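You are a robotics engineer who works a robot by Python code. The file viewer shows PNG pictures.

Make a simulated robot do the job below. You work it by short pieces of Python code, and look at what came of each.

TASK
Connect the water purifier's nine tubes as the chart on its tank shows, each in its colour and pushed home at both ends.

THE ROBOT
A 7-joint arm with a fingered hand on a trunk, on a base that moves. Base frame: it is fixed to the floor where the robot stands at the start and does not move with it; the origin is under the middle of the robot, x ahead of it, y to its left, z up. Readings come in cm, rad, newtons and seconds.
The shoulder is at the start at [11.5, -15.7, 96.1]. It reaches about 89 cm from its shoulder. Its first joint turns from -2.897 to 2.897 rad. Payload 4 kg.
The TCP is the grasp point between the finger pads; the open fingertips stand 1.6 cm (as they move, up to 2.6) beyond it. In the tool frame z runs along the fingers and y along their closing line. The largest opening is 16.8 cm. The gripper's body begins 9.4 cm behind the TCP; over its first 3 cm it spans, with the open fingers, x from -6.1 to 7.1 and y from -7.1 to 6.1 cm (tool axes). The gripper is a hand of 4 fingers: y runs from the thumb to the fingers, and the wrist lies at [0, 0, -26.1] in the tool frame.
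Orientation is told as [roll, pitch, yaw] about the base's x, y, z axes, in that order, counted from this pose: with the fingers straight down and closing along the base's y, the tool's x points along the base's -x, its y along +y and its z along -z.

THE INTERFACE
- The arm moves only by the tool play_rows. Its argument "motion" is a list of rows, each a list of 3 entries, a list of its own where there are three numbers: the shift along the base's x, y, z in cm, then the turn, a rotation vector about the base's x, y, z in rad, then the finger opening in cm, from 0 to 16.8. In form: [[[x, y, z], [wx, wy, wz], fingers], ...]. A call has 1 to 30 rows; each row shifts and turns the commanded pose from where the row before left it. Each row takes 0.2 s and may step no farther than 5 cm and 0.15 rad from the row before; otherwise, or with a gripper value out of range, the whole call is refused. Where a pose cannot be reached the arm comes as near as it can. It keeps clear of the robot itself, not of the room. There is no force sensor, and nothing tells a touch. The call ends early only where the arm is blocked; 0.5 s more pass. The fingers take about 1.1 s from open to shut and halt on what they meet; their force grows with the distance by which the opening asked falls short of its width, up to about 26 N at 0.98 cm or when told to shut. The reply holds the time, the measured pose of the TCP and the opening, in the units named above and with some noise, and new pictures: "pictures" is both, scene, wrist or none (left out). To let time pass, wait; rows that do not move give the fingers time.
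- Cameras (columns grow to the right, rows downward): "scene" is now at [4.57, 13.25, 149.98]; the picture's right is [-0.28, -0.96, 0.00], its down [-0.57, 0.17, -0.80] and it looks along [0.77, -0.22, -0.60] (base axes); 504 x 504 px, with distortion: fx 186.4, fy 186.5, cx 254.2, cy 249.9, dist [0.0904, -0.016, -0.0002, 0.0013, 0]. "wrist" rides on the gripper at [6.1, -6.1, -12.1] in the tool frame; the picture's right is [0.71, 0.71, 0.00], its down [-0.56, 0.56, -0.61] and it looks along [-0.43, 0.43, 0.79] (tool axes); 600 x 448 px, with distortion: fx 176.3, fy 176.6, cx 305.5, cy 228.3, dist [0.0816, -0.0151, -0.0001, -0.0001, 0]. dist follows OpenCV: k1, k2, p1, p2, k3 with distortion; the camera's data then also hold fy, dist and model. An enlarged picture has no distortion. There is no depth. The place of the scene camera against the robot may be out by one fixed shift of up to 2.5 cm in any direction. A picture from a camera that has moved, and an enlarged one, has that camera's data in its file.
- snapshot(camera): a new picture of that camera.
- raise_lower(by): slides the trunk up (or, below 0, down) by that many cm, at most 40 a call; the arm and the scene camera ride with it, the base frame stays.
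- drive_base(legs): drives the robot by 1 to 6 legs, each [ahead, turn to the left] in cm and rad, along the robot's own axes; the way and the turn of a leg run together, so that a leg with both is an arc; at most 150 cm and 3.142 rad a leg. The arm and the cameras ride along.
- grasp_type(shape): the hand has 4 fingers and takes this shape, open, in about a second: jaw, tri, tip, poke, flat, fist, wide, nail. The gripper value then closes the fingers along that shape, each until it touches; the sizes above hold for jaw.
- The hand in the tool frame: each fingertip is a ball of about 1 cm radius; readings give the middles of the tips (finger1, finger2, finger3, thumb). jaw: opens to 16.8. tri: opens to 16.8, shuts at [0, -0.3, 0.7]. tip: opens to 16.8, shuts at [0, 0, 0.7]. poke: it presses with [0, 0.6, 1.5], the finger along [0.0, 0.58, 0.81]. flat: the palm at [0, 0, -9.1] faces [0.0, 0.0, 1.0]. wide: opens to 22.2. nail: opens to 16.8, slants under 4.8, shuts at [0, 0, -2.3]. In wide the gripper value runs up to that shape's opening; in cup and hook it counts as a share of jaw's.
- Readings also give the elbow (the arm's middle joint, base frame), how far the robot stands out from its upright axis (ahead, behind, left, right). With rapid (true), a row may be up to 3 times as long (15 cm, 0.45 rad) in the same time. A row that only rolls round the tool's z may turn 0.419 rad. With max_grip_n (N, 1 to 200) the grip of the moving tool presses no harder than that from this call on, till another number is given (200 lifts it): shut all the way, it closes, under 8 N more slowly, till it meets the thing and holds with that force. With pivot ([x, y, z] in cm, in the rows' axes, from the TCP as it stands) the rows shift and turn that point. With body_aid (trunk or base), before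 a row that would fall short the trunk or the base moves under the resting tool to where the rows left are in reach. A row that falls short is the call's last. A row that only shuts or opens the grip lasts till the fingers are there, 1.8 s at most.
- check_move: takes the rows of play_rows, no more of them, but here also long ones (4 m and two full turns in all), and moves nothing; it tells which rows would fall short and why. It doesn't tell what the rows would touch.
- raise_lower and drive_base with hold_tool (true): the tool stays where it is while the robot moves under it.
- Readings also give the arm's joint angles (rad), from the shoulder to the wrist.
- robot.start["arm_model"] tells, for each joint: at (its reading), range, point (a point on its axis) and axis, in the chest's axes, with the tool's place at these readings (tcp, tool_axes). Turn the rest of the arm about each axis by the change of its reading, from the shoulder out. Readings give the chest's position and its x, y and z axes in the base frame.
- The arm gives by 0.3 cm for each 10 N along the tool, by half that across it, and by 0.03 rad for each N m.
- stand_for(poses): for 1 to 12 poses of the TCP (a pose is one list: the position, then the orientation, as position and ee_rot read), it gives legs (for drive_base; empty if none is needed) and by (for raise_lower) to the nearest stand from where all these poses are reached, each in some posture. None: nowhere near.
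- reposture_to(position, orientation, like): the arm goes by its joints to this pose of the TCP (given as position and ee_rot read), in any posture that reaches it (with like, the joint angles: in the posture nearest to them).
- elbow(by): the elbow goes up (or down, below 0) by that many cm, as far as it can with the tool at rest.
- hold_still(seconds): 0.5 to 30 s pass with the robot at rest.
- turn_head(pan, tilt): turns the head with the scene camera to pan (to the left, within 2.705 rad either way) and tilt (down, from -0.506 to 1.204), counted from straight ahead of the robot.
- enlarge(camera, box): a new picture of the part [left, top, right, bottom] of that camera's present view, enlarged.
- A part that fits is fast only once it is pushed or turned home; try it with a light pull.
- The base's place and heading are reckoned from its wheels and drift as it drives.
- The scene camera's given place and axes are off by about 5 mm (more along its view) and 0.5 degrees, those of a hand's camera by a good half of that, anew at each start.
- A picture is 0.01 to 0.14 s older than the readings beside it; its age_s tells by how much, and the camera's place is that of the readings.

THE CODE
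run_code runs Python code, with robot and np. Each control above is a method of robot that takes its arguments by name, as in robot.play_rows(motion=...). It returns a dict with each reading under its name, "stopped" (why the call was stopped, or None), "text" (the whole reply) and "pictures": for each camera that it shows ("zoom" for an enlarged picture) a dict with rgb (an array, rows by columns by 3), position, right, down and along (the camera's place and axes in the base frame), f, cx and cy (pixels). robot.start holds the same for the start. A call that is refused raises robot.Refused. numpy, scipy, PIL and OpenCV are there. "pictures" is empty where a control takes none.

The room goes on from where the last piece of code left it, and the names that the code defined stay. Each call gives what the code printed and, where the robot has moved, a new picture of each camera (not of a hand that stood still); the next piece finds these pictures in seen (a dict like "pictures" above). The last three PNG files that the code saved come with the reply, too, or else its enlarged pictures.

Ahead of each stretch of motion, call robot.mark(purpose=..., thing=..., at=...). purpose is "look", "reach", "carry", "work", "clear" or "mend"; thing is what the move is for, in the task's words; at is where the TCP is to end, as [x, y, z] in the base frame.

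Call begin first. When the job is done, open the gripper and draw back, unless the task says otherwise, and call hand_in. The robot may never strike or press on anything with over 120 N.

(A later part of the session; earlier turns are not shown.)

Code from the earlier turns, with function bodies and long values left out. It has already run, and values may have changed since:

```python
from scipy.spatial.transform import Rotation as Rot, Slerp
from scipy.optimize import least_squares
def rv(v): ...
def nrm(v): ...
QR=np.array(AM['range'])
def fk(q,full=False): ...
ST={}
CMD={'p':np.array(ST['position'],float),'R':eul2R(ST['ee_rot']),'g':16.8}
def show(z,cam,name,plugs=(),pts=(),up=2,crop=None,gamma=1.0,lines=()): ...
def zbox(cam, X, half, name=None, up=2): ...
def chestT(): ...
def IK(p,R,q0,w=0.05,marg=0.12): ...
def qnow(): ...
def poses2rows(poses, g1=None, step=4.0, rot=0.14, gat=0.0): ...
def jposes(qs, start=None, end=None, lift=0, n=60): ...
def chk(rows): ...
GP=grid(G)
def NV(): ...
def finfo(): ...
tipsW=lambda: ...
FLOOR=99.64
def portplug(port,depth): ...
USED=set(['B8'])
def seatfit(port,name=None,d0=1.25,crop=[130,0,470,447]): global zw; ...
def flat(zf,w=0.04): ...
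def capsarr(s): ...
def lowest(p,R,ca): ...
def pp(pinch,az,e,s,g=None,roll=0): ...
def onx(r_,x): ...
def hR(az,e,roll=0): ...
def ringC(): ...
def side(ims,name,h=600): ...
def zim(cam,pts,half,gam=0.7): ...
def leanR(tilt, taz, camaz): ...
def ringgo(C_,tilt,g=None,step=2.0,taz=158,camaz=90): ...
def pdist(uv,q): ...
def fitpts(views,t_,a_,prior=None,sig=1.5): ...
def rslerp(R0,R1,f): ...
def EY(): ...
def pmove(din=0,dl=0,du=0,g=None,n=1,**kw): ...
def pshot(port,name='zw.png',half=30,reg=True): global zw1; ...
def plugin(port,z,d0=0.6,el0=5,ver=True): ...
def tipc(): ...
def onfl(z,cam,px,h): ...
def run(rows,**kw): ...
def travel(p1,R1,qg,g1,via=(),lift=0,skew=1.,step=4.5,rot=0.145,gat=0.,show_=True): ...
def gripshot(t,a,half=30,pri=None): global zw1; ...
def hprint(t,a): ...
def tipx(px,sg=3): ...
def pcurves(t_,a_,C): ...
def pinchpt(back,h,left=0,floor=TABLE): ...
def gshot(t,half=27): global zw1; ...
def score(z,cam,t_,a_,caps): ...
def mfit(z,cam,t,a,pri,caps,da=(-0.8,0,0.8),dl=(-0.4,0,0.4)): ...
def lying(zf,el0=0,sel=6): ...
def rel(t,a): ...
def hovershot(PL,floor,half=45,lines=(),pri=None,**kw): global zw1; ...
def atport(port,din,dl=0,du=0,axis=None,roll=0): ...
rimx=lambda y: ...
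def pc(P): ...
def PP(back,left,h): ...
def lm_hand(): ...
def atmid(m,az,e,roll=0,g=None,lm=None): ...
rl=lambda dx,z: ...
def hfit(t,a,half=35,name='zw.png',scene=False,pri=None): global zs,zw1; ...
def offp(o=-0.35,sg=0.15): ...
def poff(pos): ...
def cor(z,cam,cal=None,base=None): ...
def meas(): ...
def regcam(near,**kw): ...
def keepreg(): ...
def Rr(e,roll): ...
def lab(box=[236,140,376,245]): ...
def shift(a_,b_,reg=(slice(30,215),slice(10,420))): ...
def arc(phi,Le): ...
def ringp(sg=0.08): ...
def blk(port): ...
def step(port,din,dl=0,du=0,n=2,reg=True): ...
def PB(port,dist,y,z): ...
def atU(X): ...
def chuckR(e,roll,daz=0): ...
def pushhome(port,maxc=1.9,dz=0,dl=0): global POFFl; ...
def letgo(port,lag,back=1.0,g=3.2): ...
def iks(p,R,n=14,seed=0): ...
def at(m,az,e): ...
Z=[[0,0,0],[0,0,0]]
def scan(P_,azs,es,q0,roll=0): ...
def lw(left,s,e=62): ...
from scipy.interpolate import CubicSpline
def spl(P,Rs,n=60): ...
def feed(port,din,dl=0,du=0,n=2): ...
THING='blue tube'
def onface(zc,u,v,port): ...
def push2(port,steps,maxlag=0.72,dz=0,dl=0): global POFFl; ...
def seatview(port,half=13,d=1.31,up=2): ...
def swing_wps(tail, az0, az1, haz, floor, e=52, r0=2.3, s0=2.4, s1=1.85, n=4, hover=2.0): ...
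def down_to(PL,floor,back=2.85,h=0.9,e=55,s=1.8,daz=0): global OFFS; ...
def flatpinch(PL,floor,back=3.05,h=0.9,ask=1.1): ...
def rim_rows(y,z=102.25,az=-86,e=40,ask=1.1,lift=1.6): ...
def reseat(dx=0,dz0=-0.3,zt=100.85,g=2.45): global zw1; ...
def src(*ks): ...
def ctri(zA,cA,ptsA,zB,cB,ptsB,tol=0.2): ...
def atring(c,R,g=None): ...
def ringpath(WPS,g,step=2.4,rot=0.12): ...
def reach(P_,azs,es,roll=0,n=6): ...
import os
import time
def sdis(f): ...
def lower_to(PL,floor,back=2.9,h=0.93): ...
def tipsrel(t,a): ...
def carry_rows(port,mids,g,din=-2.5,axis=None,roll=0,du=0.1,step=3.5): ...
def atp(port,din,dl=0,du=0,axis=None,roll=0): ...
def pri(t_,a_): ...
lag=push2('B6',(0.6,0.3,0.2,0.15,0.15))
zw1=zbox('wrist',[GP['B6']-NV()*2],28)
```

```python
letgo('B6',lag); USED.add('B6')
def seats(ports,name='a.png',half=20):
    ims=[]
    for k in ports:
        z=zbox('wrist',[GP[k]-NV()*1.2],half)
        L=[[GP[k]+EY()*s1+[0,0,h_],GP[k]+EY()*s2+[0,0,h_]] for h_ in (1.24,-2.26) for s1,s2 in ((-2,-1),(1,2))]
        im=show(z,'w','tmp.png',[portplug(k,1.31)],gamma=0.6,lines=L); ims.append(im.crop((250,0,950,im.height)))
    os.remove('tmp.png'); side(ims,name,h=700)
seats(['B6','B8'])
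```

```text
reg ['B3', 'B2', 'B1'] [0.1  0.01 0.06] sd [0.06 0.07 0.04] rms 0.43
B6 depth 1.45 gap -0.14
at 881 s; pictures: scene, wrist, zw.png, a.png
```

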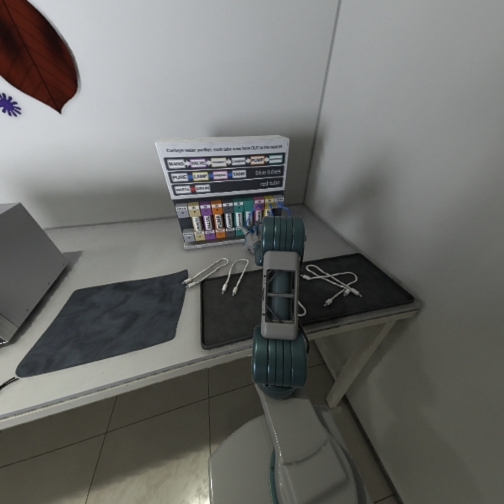

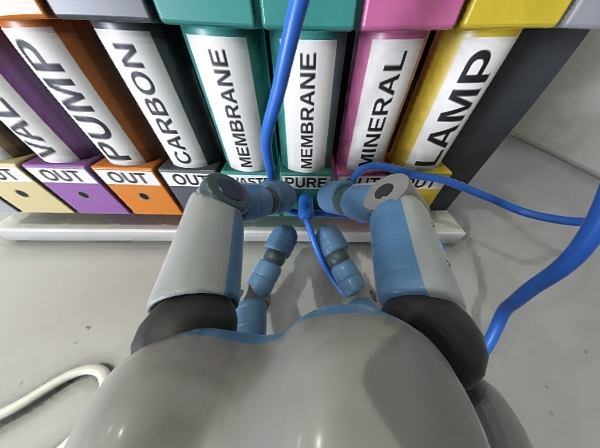

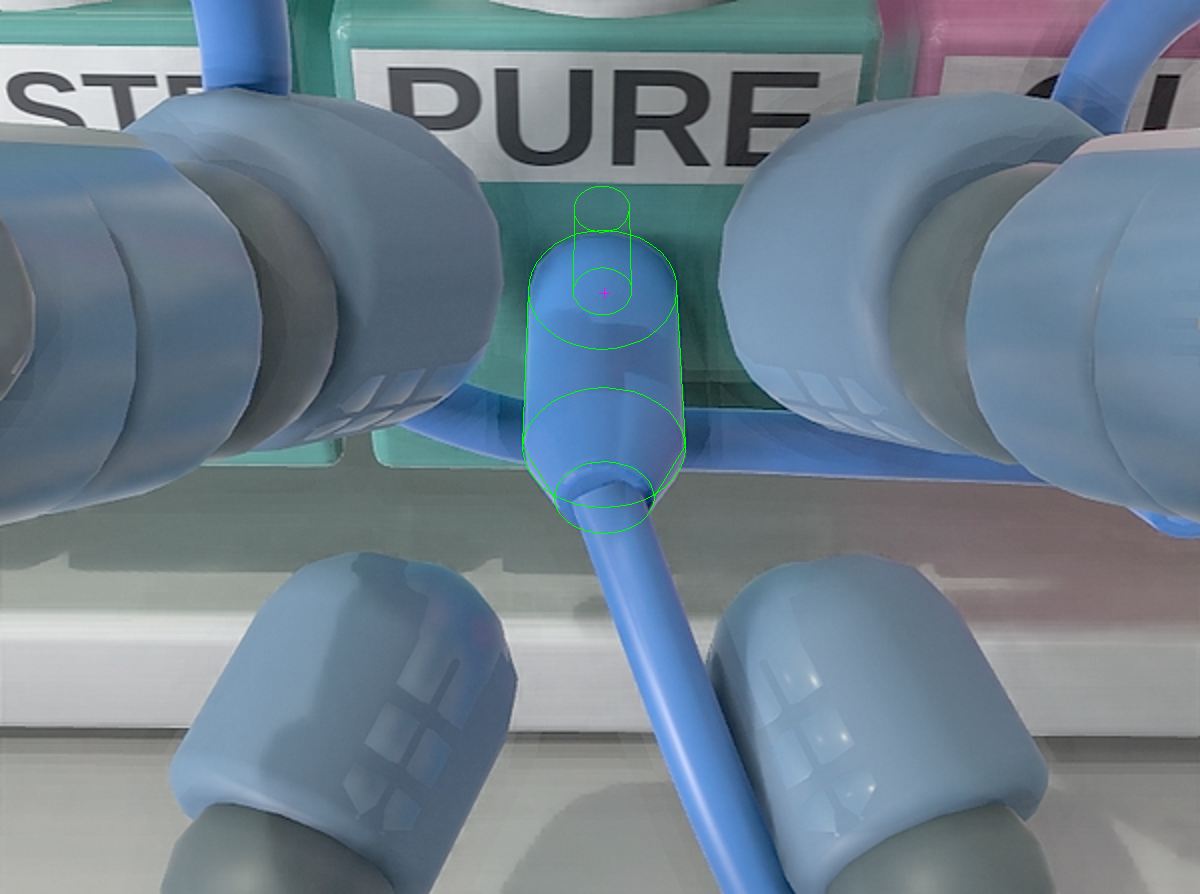

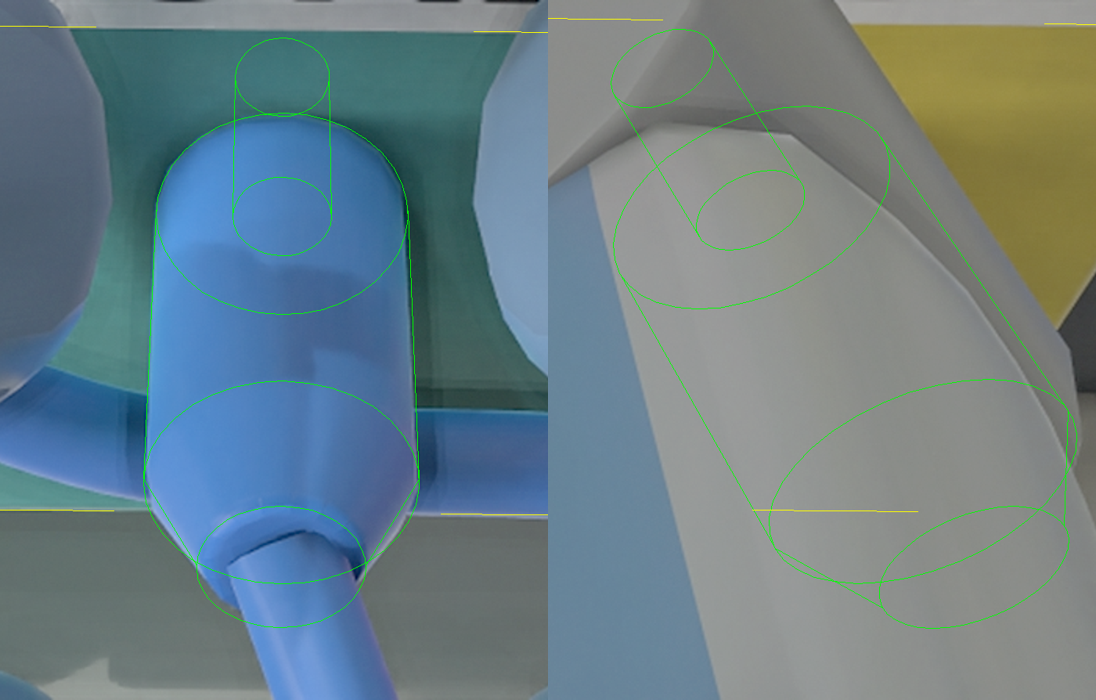

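```python
am=robot.start['arm_model']
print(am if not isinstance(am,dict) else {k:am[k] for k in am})
src('fk','FK','chestT')
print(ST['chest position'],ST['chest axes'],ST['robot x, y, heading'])
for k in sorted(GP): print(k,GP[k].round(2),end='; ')
```

```text
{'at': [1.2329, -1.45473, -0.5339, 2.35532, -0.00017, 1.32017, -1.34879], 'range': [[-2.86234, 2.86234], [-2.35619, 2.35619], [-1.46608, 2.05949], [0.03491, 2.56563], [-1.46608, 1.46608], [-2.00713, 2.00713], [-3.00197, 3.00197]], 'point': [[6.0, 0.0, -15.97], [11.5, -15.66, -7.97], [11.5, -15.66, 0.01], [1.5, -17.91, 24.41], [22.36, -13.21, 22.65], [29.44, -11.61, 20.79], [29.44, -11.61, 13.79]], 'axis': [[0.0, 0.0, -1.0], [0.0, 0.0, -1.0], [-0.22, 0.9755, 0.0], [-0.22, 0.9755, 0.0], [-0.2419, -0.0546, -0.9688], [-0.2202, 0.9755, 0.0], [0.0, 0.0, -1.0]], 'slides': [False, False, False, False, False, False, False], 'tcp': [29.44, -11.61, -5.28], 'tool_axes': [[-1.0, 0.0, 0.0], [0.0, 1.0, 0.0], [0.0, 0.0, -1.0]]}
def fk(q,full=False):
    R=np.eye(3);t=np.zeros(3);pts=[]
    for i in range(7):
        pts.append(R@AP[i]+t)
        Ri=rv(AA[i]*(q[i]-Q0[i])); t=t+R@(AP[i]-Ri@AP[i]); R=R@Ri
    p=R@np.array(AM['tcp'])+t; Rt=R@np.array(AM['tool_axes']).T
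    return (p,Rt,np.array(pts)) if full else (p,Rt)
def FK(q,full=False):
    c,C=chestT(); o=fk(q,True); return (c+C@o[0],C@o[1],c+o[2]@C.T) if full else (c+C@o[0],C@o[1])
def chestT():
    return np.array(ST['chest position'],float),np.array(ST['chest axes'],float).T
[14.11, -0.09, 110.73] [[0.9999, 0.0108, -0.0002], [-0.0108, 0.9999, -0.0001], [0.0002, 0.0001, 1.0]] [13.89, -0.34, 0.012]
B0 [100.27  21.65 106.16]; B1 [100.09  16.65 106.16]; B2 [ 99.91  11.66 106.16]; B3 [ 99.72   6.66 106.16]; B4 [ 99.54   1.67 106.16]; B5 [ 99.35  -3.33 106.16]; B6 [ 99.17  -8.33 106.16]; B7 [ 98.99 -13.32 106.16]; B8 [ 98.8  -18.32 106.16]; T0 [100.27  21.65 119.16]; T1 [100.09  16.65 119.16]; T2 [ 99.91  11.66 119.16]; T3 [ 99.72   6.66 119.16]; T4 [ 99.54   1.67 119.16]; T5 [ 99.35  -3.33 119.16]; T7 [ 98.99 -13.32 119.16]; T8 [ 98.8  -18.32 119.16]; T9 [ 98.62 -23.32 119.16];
at 881 s; pictures: none, as the robot has not moved
```

```python
def gik(p,R,q1s=np.arange(-1.6,1.81,0.4),dz=0.0,base=None):
    c,C=chestT(); c=c+[0,0,dz]
    if base is not None:
        c=np.array([base[0],base[1],c[2]]); C=rv(np.array([0,0,np.radians(base[2])]))
    pl=C.T@(np.array(p,float)-c); Rl=C.T@R; out=[]
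    for q1 in q1s:
        for q7 in (2.3,):
            q0=np.array([q1,0.4-1.2*(q1+0.1),0.4,1.5,0,0.4,q7]); q0=np.clip(q0,QR[:,0]+.05,QR[:,1]-.05)
            def f(x):
                q=np.r_[q1,x]; a,b=fk(q); return np.r_[a-pl,20*Rot.from_matrix(b@Rl.T).as_rotvec()]
            s=least_squares(f,q0[1:],bounds=(QR[1:,0]+.005,QR[1:,1]-.005),max_nfev=40)
            if np.linalg.norm(s.fun)<0.08:
                q=np.r_[q1,s.x]; out.append((float(np.minimum(q-QR[:,0],QR[:,1]-q).min()),q))
    return sorted(out,key=lambda o:-o[0])
def gre(c,az,e,roll=0,**kw):
    o=gik(c,hR(az,e,roll),**kw); return 'x' if not o else '%.2f %s n%d'%(o[0][0],o[0][1].round(1).tolist(),len(o))
for y in (-25,-15,-5,5,15):
    print('rim',y,'az-86:',gre([74.5,y,102.5],-86,38),'| az+88:',gre([74.5,y,102.5],88,38))
```

```text
rim -25 az-86: 0.11 [-0.8, 1.0, 0.7, 1.3, 1.0, 0.4, 2.9] n1 | az+88: x
rim -15 az-86: 0.24 [-1.2, 1.3, 1.0, 0.9, 1.2, 0.6, 2.7] n1 | az+88: x
rim -5 az-86: 0.03 [-1.2, 1.1, 1.0, 0.8, 1.4, 0.7, 2.7] n1 | az+88: x
rim 5 az-86: x | az+88: 0.12 [0.8, -0.5, 0.7, 1.4, -1.3, 0.7, 1.6] n2
rim 15 az-86: x | az+88: 0.31 [0.8, -0.8, 0.7, 1.4, -1.2, 0.5, 1.7] n5
at 881 s; pictures: none, as the robot has not moved
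```

```python
def gik(p,R,q1s=np.arange(-1.6,2.5,0.5),dz=0.0,base=None,seeds=((0.4,1.5,0,0.5,2.3),(0.4,1.5,0,1.5,-0.8),(0.4,1.5,0,1.2,-2.6))):
    c,C=chestT(); c=c+[0,0,dz]
    if base is not None:
        c=np.array([base[0],base[1],c[2]]); C=rv(np.array([0,0,np.radians(base[2])]))
    pl=C.T@(np.array(p,float)-c); Rl=C.T@R; out=[]; wr=pl-Rl[:,2]*26
    for q1 in q1s:
        sh=fk(np.r_[q1,0,0,1,0,0,0],True)[2][2]
        d=np.linalg.norm(wr-sh)
        if d>64 or d<12: continue
        def h(q2): 
            w_=fk(np.r_[q1,q2,0.4,1.5,0,0,0],True)[2][4]-sh; return -nrm(w_[:2])@nrm((wr-sh)[:2])
        q2s=np.arange(-2.3,2.31,0.2); q2=q2s[np.argmin([h(x) for x in q2s])]
        for sd in seeds:
            def f(x):
                a,b=fk(np.r_[q1,x]); return np.r_[a-pl,20*Rot.from_matrix(b@Rl.T).as_rotvec()]
            s=least_squares(f,np.r_[q2,sd],bounds=(QR[1:,0]+.005,QR[1:,1]-.005),max_nfev=30)
            if np.linalg.norm(s.fun)<0.08:
                q=np.r_[q1,s.x]; out.append((float(np.minimum(q-QR[:,0],QR[:,1]-q).min()),q))
    return sorted(out,key=lambda o:-o[0])
t0=time.time()
for nm,c,az in (('W2',[68,8.5,102],153),('W1',[74,23,101.5],125),('R',[60.5,-10,102],171),('W3',[71,-11,102],8)):
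    print(nm,' | '.join('e%d: '%e+gre(c,az,e) for e in (42,50,60)),'|| rev',gre(c,az-180,42))
print(time.time()-t0)
```

```text
W2 e42: x | e50: x | e60: 0.14 [-0.6, 0.6, 0.7, 1.1, 0.8, 1.9, -1.2] n4 || rev 0.25 [-1.6, 1.5, 0.2, 2.1, 0.4, 0.1, 2.7] n4
W1 e42: x | e50: x | e60: x || rev x
R e42: 0.11 [0.4, -0.2, 0.6, 1.5, 0.0, 1.9, -0.8] n5 | e50: 0.23 [0.4, -0.2, 0.5, 1.6, 0.1, 1.8, -0.8] n7 | e60: 0.39 [0.4, -0.2, 0.3, 1.7, -0.1, 1.6, -0.7] n8 || rev 0.05 [-1.1, 2.3, 0.0, 2.4, -0.7, 0.2, 1.7] n2
W3 e42: 0.43 [1.9, -1.9, 0.3, 1.9, -0.1, 0.1, 2.3] n12 | e50: 0.46 [1.4, -1.5, 0.1, 2.1, -0.0, 0.2, 2.3] n15 | e60: 0.66 [1.4, -1.5, 0.2, 1.9, -0.0, 0.5, 2.3] n15 || rev x
15.966973066329956
at 881 s; pictures: none, as the robot has not moved
```

```python
zs=zbox('scene',[[90,8,99.5],[62,10,100],[70,29,100],[84,0,100]],6); show(zs,'s','zs.png',gamma=0.7)
zA=zbox('scene',[[74,24,100]],17); show(zA,'s','a.png',gamma=0.7)
zB=zbox('scene',[[67,9,100]],17); show(zB,'s','b.png',gamma=0.7)
```

```text
at 881 s; pictures: zs.png, a.png, b.png
```

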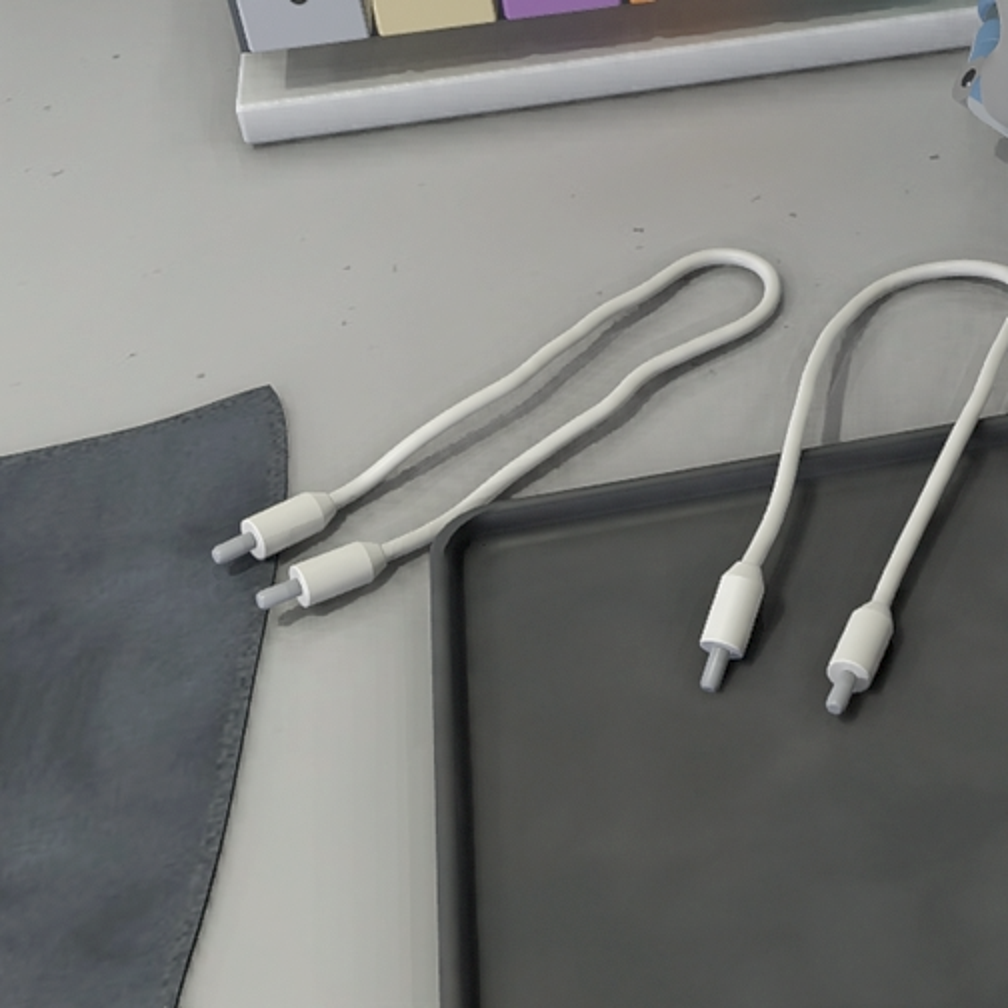

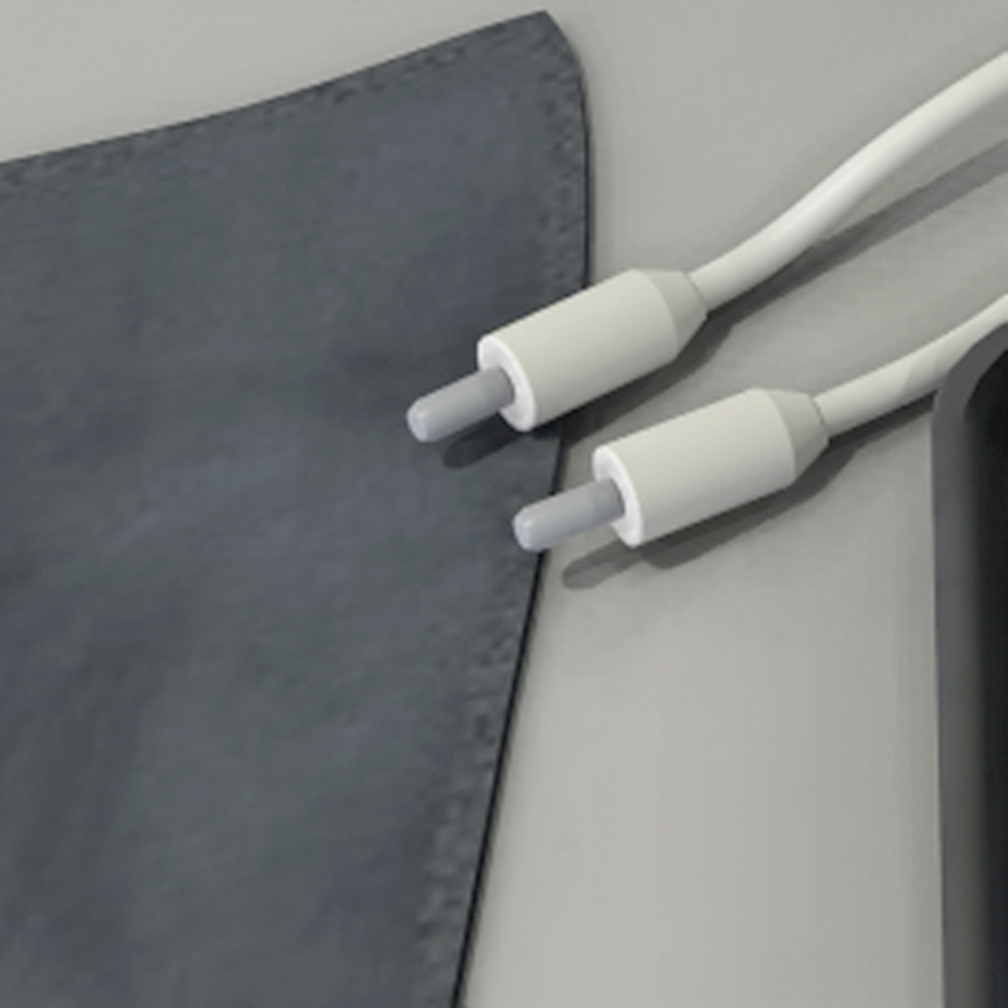

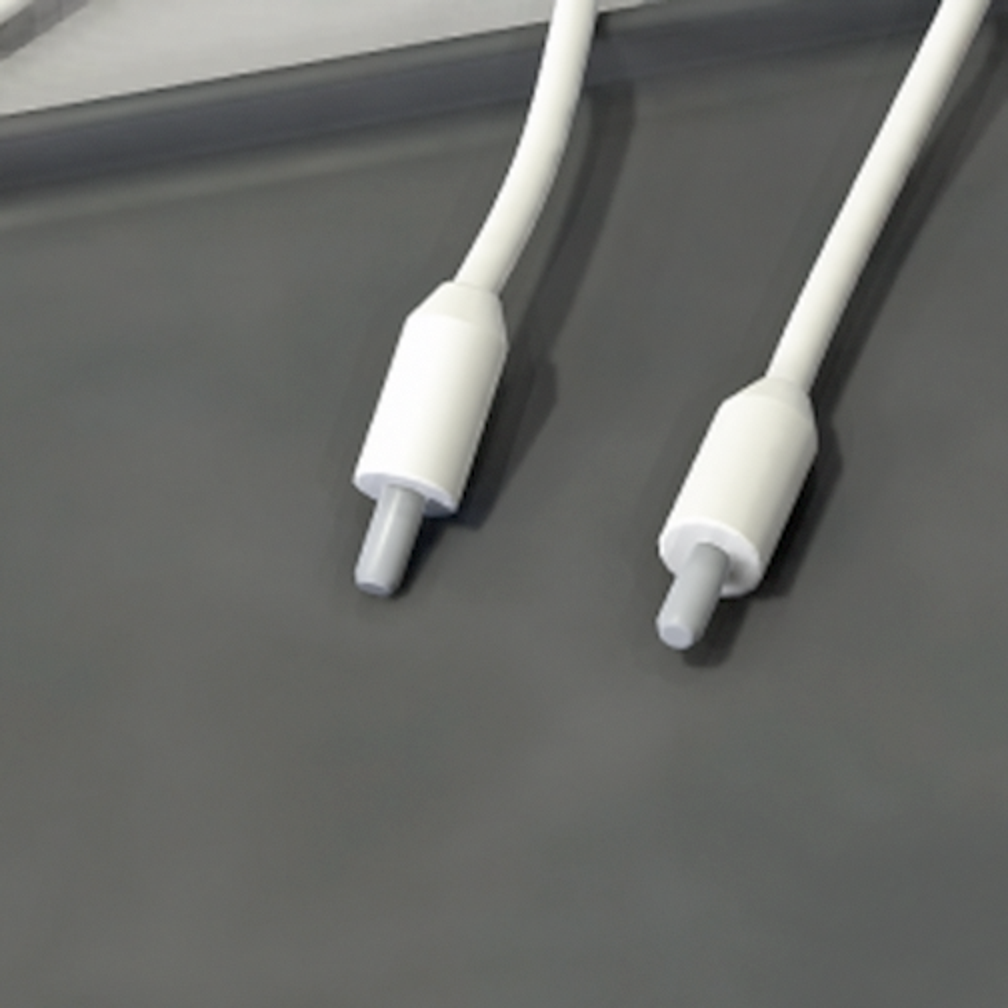

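```python
PLS={}
for nm,tp,tl,h1,h2 in (('L',(376,585),(473,292),99.9,101.1),('R',(677,635),(790,385),100.25,100.45)):
    T=onfl(zB,'s',[tp+(h1,),tl+(h2,)],0); a=nrm(T[0]-T[1]); print(nm,T,np.linalg.norm(T[0]-T[1]))
    pr=lambda t_,a_:[(min(t_[2]-0.24,(t_-a_*1.31)[2]-0.7*np.sqrt(1-a_[2]**2),(t_-a_*3.5)[2]-0.7*np.sqrt(1-a_[2]**2))-FLOOR)/0.06]
    PLS[nm]=mfit(zB,'s',T[0],a,pr,[],da=(-0.2,0,0.2),dl=(0,))
show(zB,'s','b.png',list(PLS.values()),gamma=0.7)
for c,az in (([68.5,9.8,102],158),([68.5,9.8,102],168),([53,19.5,102],180),([57,19.5,102],180)):
    print(c,az,' | '.join('e%d: '%e+gre(c,az,e,seeds=((0.4,1.5,0,1.8,-0.8),)) for e in (38,45,52,58)))
```

```text
L [[ 66.54  10.73  99.9 ]
 [ 70.09   8.82 101.1 ]] 4.212855082665395
fit tip [66.53 10.79 99.83] az,el [150.1 -21.3] n [93] med 0.55 sd [0.08 0.01 0.09] [0.24 0.47] {}
score 81.0
R [[ 64.39   7.19 100.25]
 [ 67.93   5.02 100.45]] 4.16058772609418
fit tip [ 64.26   7.23 100.43] az,el [149.9   1.3] n [87] med 0.53 sd [0.05 0.01 0.07] [0.21 0.41] {}
score 74.0
[68.5, 9.8, 102] 158 e38: x | e45: x | e52: 0.01 [-0.1, -0.1, 0.8, 1.1, 0.9, 2.0, -1.2] n1 | e58: 0.10 [-0.6, 0.6, 0.7, 1.1, 0.6, 1.9, -1.1] n3
[68.5, 9.8, 102] 168 e38: x | e45: x | e52: 0.04 [-0.1, -0.1, 0.8, 1.1, 0.7, 2.0, -1.1] n1 | e58: 0.13 [-0.1, -0.1, 0.7, 1.2, 0.9, 1.9, -1.2] n3
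[53, 19.5, 102] 180 e38: 0.05 [-0.6, 0.2, 0.6, 1.6, 0.9, 2.0, -1.4] n2 | e45: 0.12 [-1.1, 0.9, 0.6, 1.5, 0.4, 1.9, -1.1] n2 | e52: 0.22 [-1.1, 0.9, 0.5, 1.5, 0.7, 1.8, -1.3] n2 | e58: 0.27 [-1.1, 0.8, 0.5, 1.5, 1.2, 1.7, -1.7] n2
[57, 19.5, 102] 180 e38: 0.01 [-0.6, 0.3, 0.7, 1.4, 0.6, 2.0, -1.2] n1 | e45: 0.09 [-0.6, 0.2, 0.6, 1.5, 0.8, 1.9, -1.3] n2 | e52: 0.16 [-0.6, 0.2, 0.6, 1.5, 1.1, 1.8, -1.6] n3 | e58: 0.25 [-1.1, 0.9, 0.5, 1.4, 0.6, 1.8, -1.2] n3
at 881 s; pictures: b.png
```

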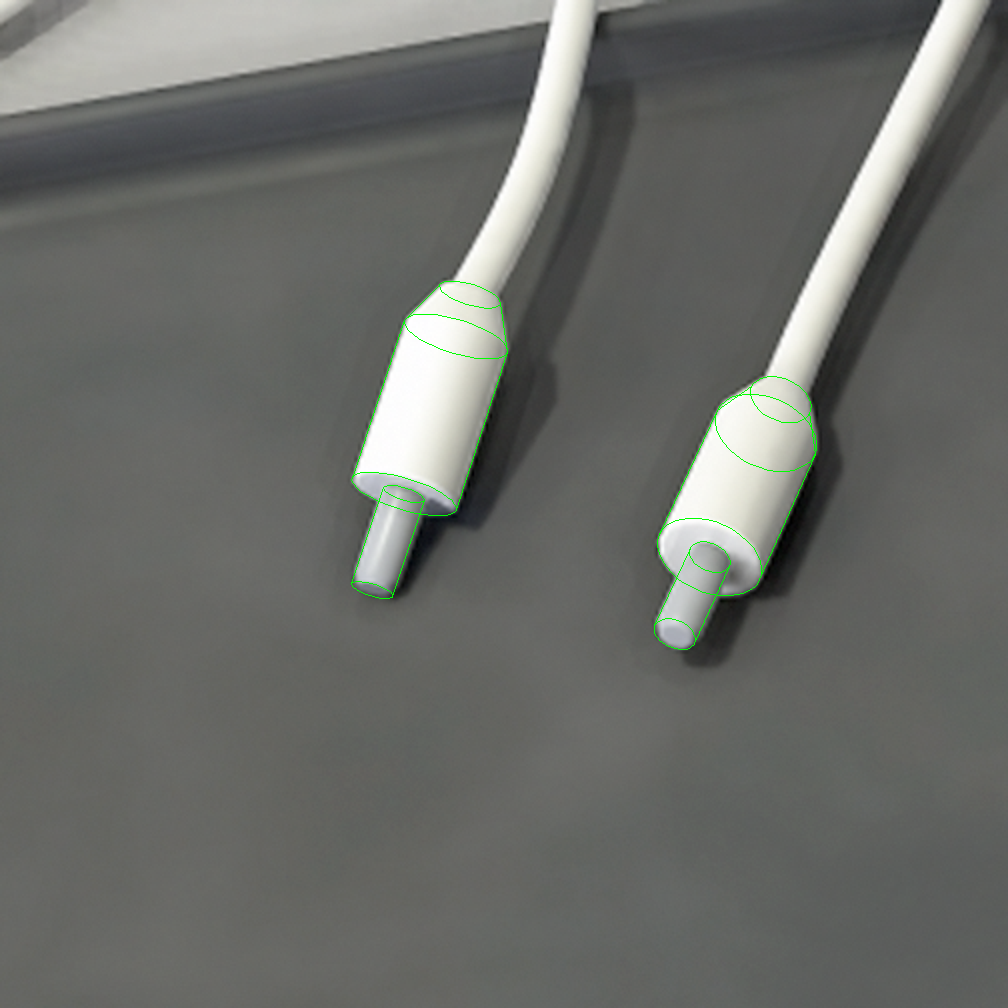

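```python
fw=((0.4,1.5,0,0.5,2.0),)
for c in ([84,30,101.5],[86,34,101.5],[82,40,101.5]):
    print(c,' | '.join('az%d: '%az+gre(c,az,43,seeds=fw,q1s=np.arange(-1.2,1.7,0.35)) for az in (60,80,95,105)))
bw=((0.4,1.5,0,1.8,-0.8),)
for az in (150,155):
    print(az,' | '.join('e%d: '%e+gre([68.2,9.8,101.8],az,e,seeds=bw,q1s=np.arange(-1.2,0.9,0.2)) for e in (54,57,60)))
print(qnow())
src('jposes')
```

```text
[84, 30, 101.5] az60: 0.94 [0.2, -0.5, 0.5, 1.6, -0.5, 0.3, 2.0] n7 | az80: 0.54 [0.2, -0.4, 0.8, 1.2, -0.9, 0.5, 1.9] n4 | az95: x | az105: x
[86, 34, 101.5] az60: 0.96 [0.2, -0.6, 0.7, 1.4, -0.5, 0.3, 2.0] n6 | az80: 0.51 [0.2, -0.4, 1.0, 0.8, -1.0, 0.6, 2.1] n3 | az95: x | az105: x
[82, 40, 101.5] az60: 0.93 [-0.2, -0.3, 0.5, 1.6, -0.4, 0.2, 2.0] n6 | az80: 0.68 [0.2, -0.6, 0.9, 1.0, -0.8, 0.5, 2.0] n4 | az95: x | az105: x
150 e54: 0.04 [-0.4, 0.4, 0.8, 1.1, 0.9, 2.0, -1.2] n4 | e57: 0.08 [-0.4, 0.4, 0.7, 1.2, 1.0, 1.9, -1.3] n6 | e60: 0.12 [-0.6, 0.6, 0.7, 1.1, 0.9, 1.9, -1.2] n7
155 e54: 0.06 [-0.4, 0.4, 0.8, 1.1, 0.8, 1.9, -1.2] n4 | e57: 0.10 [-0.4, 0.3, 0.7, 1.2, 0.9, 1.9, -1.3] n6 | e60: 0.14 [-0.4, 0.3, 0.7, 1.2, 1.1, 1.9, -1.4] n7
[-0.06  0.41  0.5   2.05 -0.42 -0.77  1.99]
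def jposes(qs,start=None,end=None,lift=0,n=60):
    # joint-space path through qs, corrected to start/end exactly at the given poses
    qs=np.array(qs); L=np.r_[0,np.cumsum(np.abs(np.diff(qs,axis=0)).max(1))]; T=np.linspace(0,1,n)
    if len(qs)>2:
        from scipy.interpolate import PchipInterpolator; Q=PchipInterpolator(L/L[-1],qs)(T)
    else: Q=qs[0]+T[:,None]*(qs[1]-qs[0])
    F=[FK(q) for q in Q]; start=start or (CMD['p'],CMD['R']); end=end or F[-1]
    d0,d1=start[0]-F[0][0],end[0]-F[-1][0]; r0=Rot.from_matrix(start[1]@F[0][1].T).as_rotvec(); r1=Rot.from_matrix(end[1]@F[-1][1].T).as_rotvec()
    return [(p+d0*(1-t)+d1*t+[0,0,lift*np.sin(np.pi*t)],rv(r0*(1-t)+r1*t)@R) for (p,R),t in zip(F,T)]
at 881 s; pictures: none, as the robot has not moved
```

```python
OFFS=np.array([-0.2,0.28,0.4]); c=tipc()
rows,ok=ringpath([((c-NV()*2.2+[0,0.3,0.2]).tolist(),-2,11),([90.5,-6,109.5],-2,18),([85,-3,113],0,30)],3.3,step=3.0,rot=0.14)
if ok:
    robot.mark(purpose='clear',thing=THING,at=[85,-3,113]); run(rows); regcam('B6')
    seats(['B6','B7','B8'],half=11)
    THING='white tube'; PL=PLS['L']; t,a=PL
    m=t-nrm(a*[1,1,0])*3.3; m[2]=104.0
    w=pp(m,150,56,1.85,3.3)
    rows,poses,ok=travel(w[0],w[1],np.array([-0.4,0.4,0.75,1.15,0.95,1.92,-1.25]),3.3,lift=5)
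```

```text
[94.23178878523835, -7.823178828784225, 106.5436066461342] [-0.06  0.42  0.44  2.13 -0.43 -0.75  1.99] 0.0 16.4
[90.5, -6, 109.5] [-0.13  0.48  0.18  2.23 -0.33 -0.49  2.1 ] 0.0 16.5
[85, -3, 113] [-0.18  0.52 -0.13  2.23 -0.28  0.02  2.19] 0.0 19.8
5 rows: every row is in reach
t 882.5 stop None cmd [ 84.66  -3.28 112.91] read-cmd [-0.29  0.3   0.24] g 3.31 q [-0.17  0.51 -0.15  2.24 -0.29  0.03  2.19]
   err [-0.27  0.24  0.2 ] [0.   0.   0.01]
reg ['B5', 'B4', 'T5', 'B3', 'B2', 'B1'] [0.02 0.06 0.12] sd [0.03 0.01 0.03] rms 0.42
q1 [-0.31  0.26  0.66  1.14  0.86  1.99 -1.1 ] 0.03
[[84.7, -3.3, 112.9], [84.1, -5.5, 110.9], [82.5, -7.3, 109.4], [80.1, -8.1, 108.4], [77.3, -7.6, 107.6], [74.3, -5.5, 106.8], [71.7, -1.8, 106.1], [69.7, 3.3, 105.5], [68.6, 9.5, 105.2]]
lowest [110.0, 107.6, 106.5, 106.1, 105.4, 104.8, 103.9, 102.9, 102.6]
23 rows: would fall short: row 16, 17, 18 (row 16: the arm can't take that pose from this posture; short by 1.3 cm and 0.122 rad; another posture of the arm reaches the last pose; with body_aid the robot looks for a place from which the ro
at 884 s; pictures: scene, wrist, a.png
```

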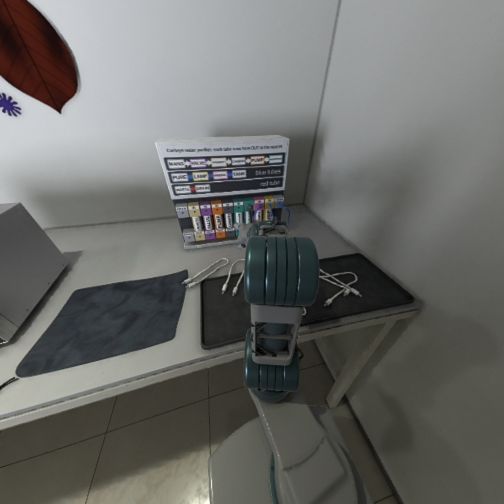

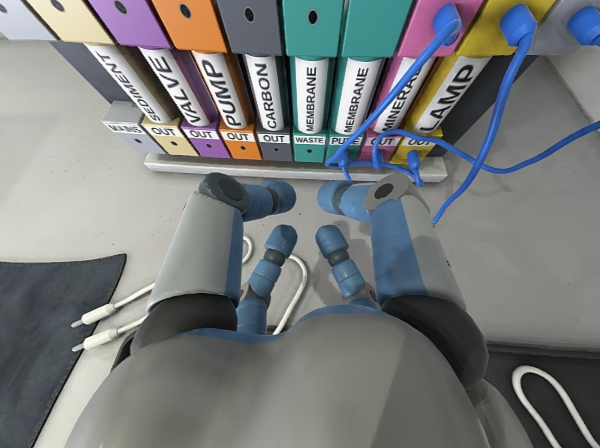

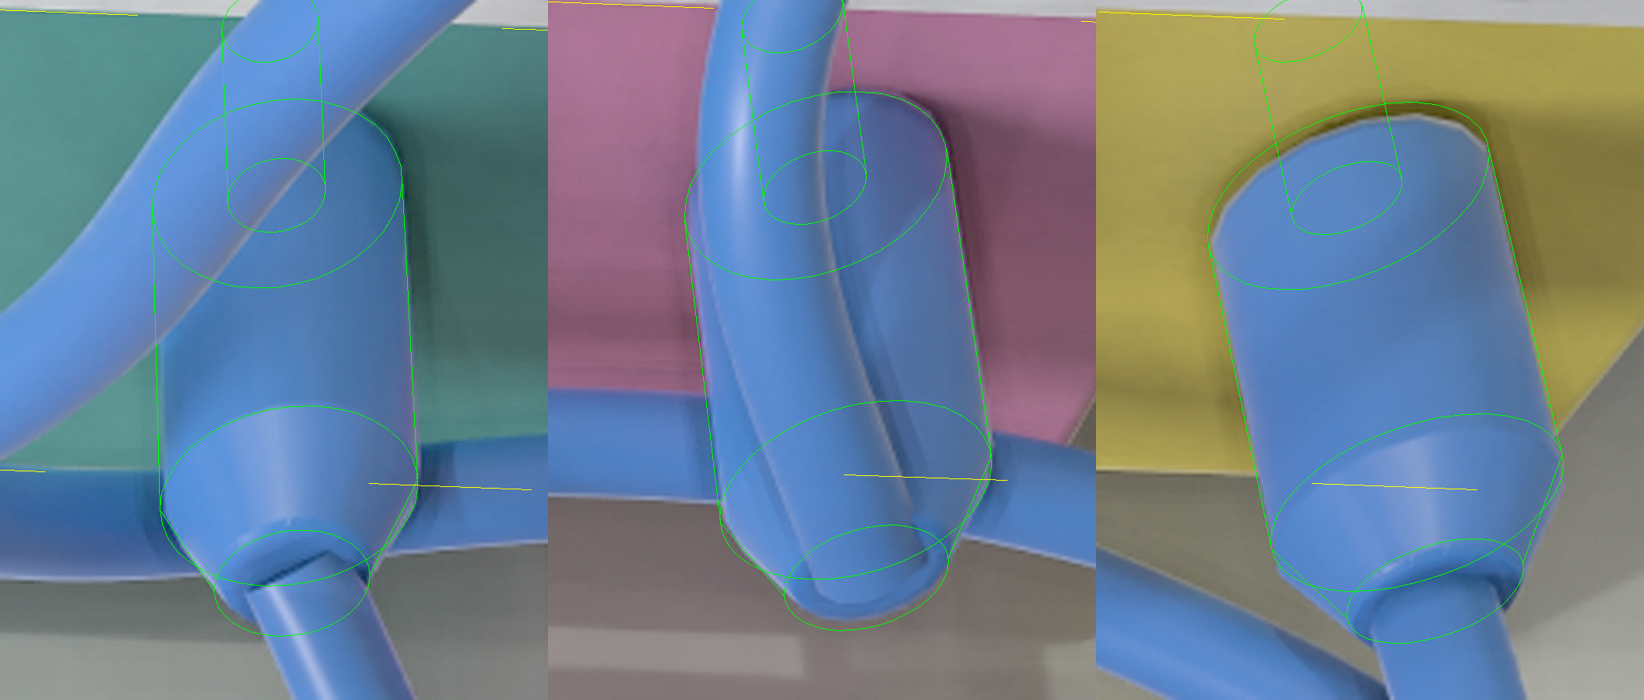

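```python
def seatpic(k,cam='wrist',half=14,d=1.31):
    z=zbox(cam,[GP[k]-NV()*1.0],half)
    L=[[GP[k]+EY()*s1+[0,0,h_],GP[k]+EY()*s2+[0,0,h_]] for h_ in (1.24,-2.26) for s1,s2 in ((-2,-1),(1,2))]
    return z,L
z,L=seatpic('B8',half=16); show(z,'w','a.png',[portplug('B8',1.31)],gamma=0.6,lines=L)
z2,L2=seatpic('B8','scene',half=9); show(z2,'s','b.png',[portplug('B8',1.31)],gamma=0.6,lines=L2)
zz=robot.enlarge(camera='wrist',box=[300,0,600,224])['pictures']['zoom']; show(zz,'w','zw.png',gamma=0.7)
```

```text
at 884 s; pictures: a.png, b.png, zw.png
```

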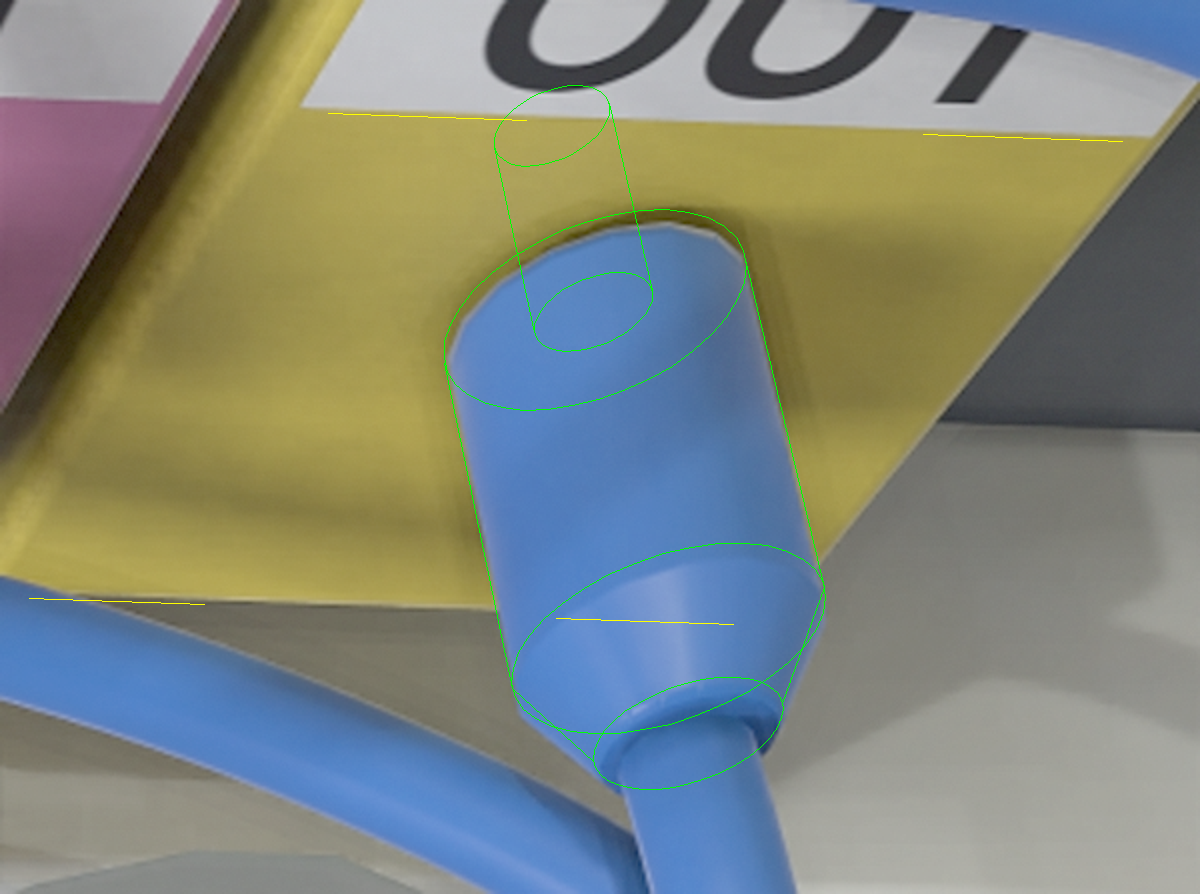

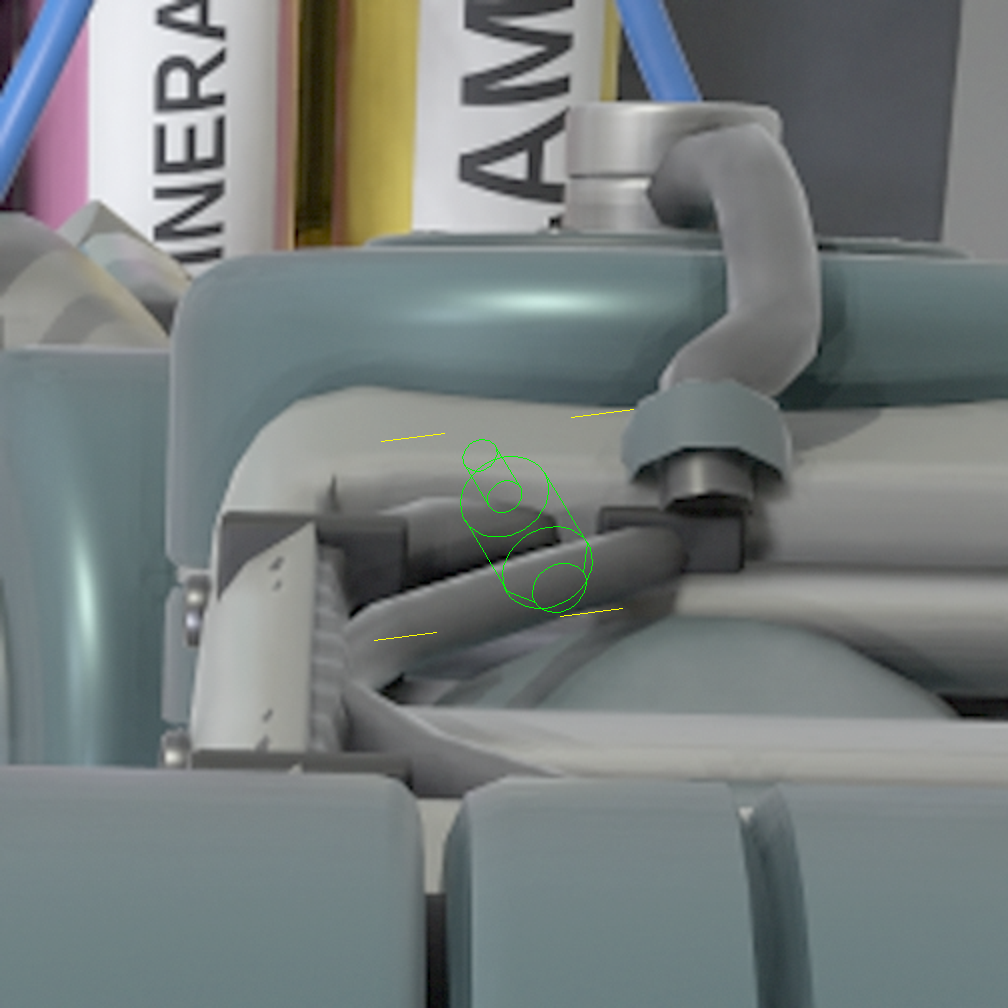

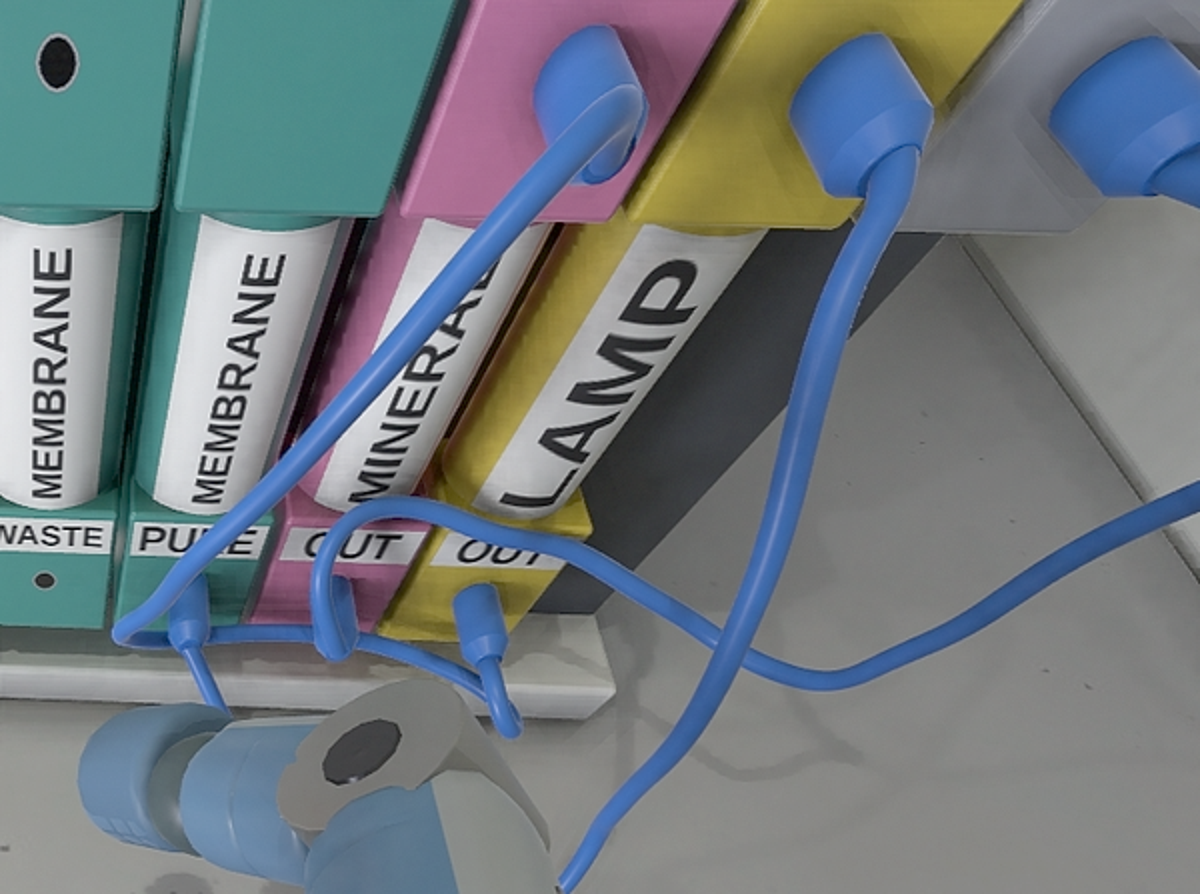

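```python
def jtravel(qs,w,g,step=4.5,rot=0.145,gat=0.,lift=0):
    q1,er=IK(w[0],w[1],qs[-1]); poses=jposes([qnow()]+[np.array(q) for q in qs[:-1]]+[q1],end=(w[0],w[1]),n=81,lift=lift)
    print('q1',q1.round(2),er,np.array([p_ for p_,R_ in poses[::10]]).round(1).tolist()); print('lowest',[round(float(lowest(p_,R_,capsarr(1.8))),1) for p_,R_ in poses[::10]])
    rows=poses2rows(poses,g,step=step,rot=rot,gat=gat); r=chk(rows); return rows,'every row' in r['text']
w=pp(m+[0.3,-0.2,0],151,58,1.85,3.3)
for qm in ([-0.2,0.35,0.5,1.4,0.0,1.3,-0.4],[-0.3,0.4,0.55,1.3,0.3,1.4,-0.6]):
    rows,ok=jtravel([qm,[-0.35,0.35,0.65,1.15,0.45,1.85,-0.85],[-0.4,0.4,0.75,1.15,0.95,1.92,-1.25]],w,3.3)
    if ok: break
```

```text
q1 [-0.32  0.27  0.64  1.15  0.86  1.96 -1.11] 0.0 [[84.7, -3.3, 112.9], [86.5, -1.8, 111.2], [87.3, -0.9, 108.4], [86.8, -0.7, 105.2], [84.9, -1.2, 102.3], [81.8, -2.0, 100.4], [77.7, -2.2, 100.1], [70.7, 5.8, 103.4], [68.8, 9.3, 105.1]]
lowest [110.0, 107.8, 105.2, 102.4, 99.8, 98.4, 98.2, 100.9, 102.6]
25 rows: every row is in reach
at 884 s; pictures: scene, wrist
```

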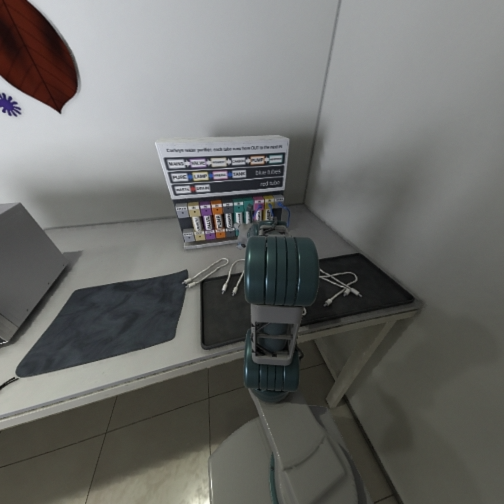

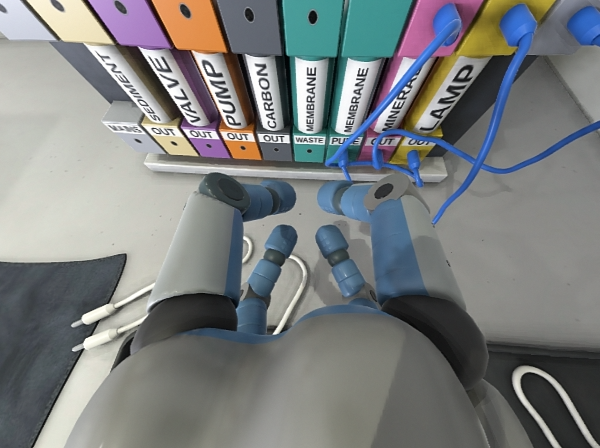

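```python
def otravel(qs,w,g,mids=(),step=4.5,rot=0.145,gat=0.):
    q1,er=IK(w[0],w[1],qs[-1]); poses=jposes([qnow()]+[np.array(q) for q in qs[:-1]]+[q1],end=(w[0],w[1]),n=81)
    Rs=Rot.from_matrix(np.array([R_ for p_,R_ in poses])); s=np.r_[0,np.cumsum((Rs[1:]*Rs[:-1].inv()).magnitude())]; s/=s[-1]
    fs=[0]+[f for f,p_ in mids]+[1]; P=CubicSpline(fs,np.array([CMD['p']]+[p_ for f,p_ in mids]+[w[0]],float),bc_type='natural')(s)
    poses=[(P[i],poses[i][1]) for i in range(81)]
    print('q1',q1.round(2),er,np.array([p_ for p_,R_ in poses[::10]]).round(1).tolist()); print('lowest',[round(float(lowest(p_,R_,capsarr(1.8))),1) for p_,R_ in poses[::10]])
    rows=poses2rows(poses,g,step=step,rot=rot,gat=gat); r=chk(rows); return rows,'every row' in r['text']
rows,ok=otravel([[-0.2,0.35,0.5,1.4,0.0,1.3,-0.4],[-0.35,0.35,0.65,1.15,0.45,1.85,-0.85],[-0.4,0.4,0.75,1.15,0.95,1.92,-1.25]],w,3.3,mids=[(0.4,[77,-0.5,111.5]),(0.8,[70.5,4,108])])
if ok:
    robot.mark(purpose='reach',thing=THING,at=w[0].tolist()); run(rows)
    pr=lambda t_,a_:[(min(t_[2]-0.24,(t_-a_*1.31)[2]-0.7*np.sqrt(1-a_[2]**2),(t_-a_*3.5)[2]-0.7*np.sqrt(1-a_[2]**2))-FLOOR)/0.06]
    PL=hovershot(PL,FLOOR,half=42,pri=pr); finfo()
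```

```text
q1 [-0.32  0.27  0.64  1.15  0.86  1.96 -1.11] 0.0 [[84.7, -3.3, 112.9], [81.8, -2.2, 112.5], [78.9, -1.2, 112.0], [76.2, -0.2, 111.3], [73.7, 0.8, 110.3], [71.7, 2.4, 109.1], [70.2, 4.6, 107.6], [69.2, 7.6, 106.0], [68.8, 9.3, 105.1]]
lowest [110.0, 109.1, 108.7, 108.5, 107.8, 107.0, 105.7, 103.4, 102.6]
25 rows: every row is in reach
t 889.6 stop None cmd [ 68.82   9.26 105.13] read-cmd [-0.2   0.19  0.44] g 3.31 q [-0.64  0.72  0.72  0.99  0.54  2.   -0.9 ]
   err [-0.24  0.32  0.27] [-0.01 -0.    0.  ]
fit tip [66.79 10.88 99.8 ] az,el [150.2 -22.7] n [75] med 0.41 sd [0.01 0.01 0.07] [0.19 0.78] {}
score 68.6
back,left,up [4.74 0.26 2.39]
g 3.31 tips(u,w,z): cam side [ 1.87 -1.86  0.68] [1.85 1.81 0.62] far side [-1.85 -1.81  0.74] [-1.94  1.85  0.64] z world [105.79 103.79 103.86 105.86]
at 890 s; pictures: scene, wrist, zw.png
```

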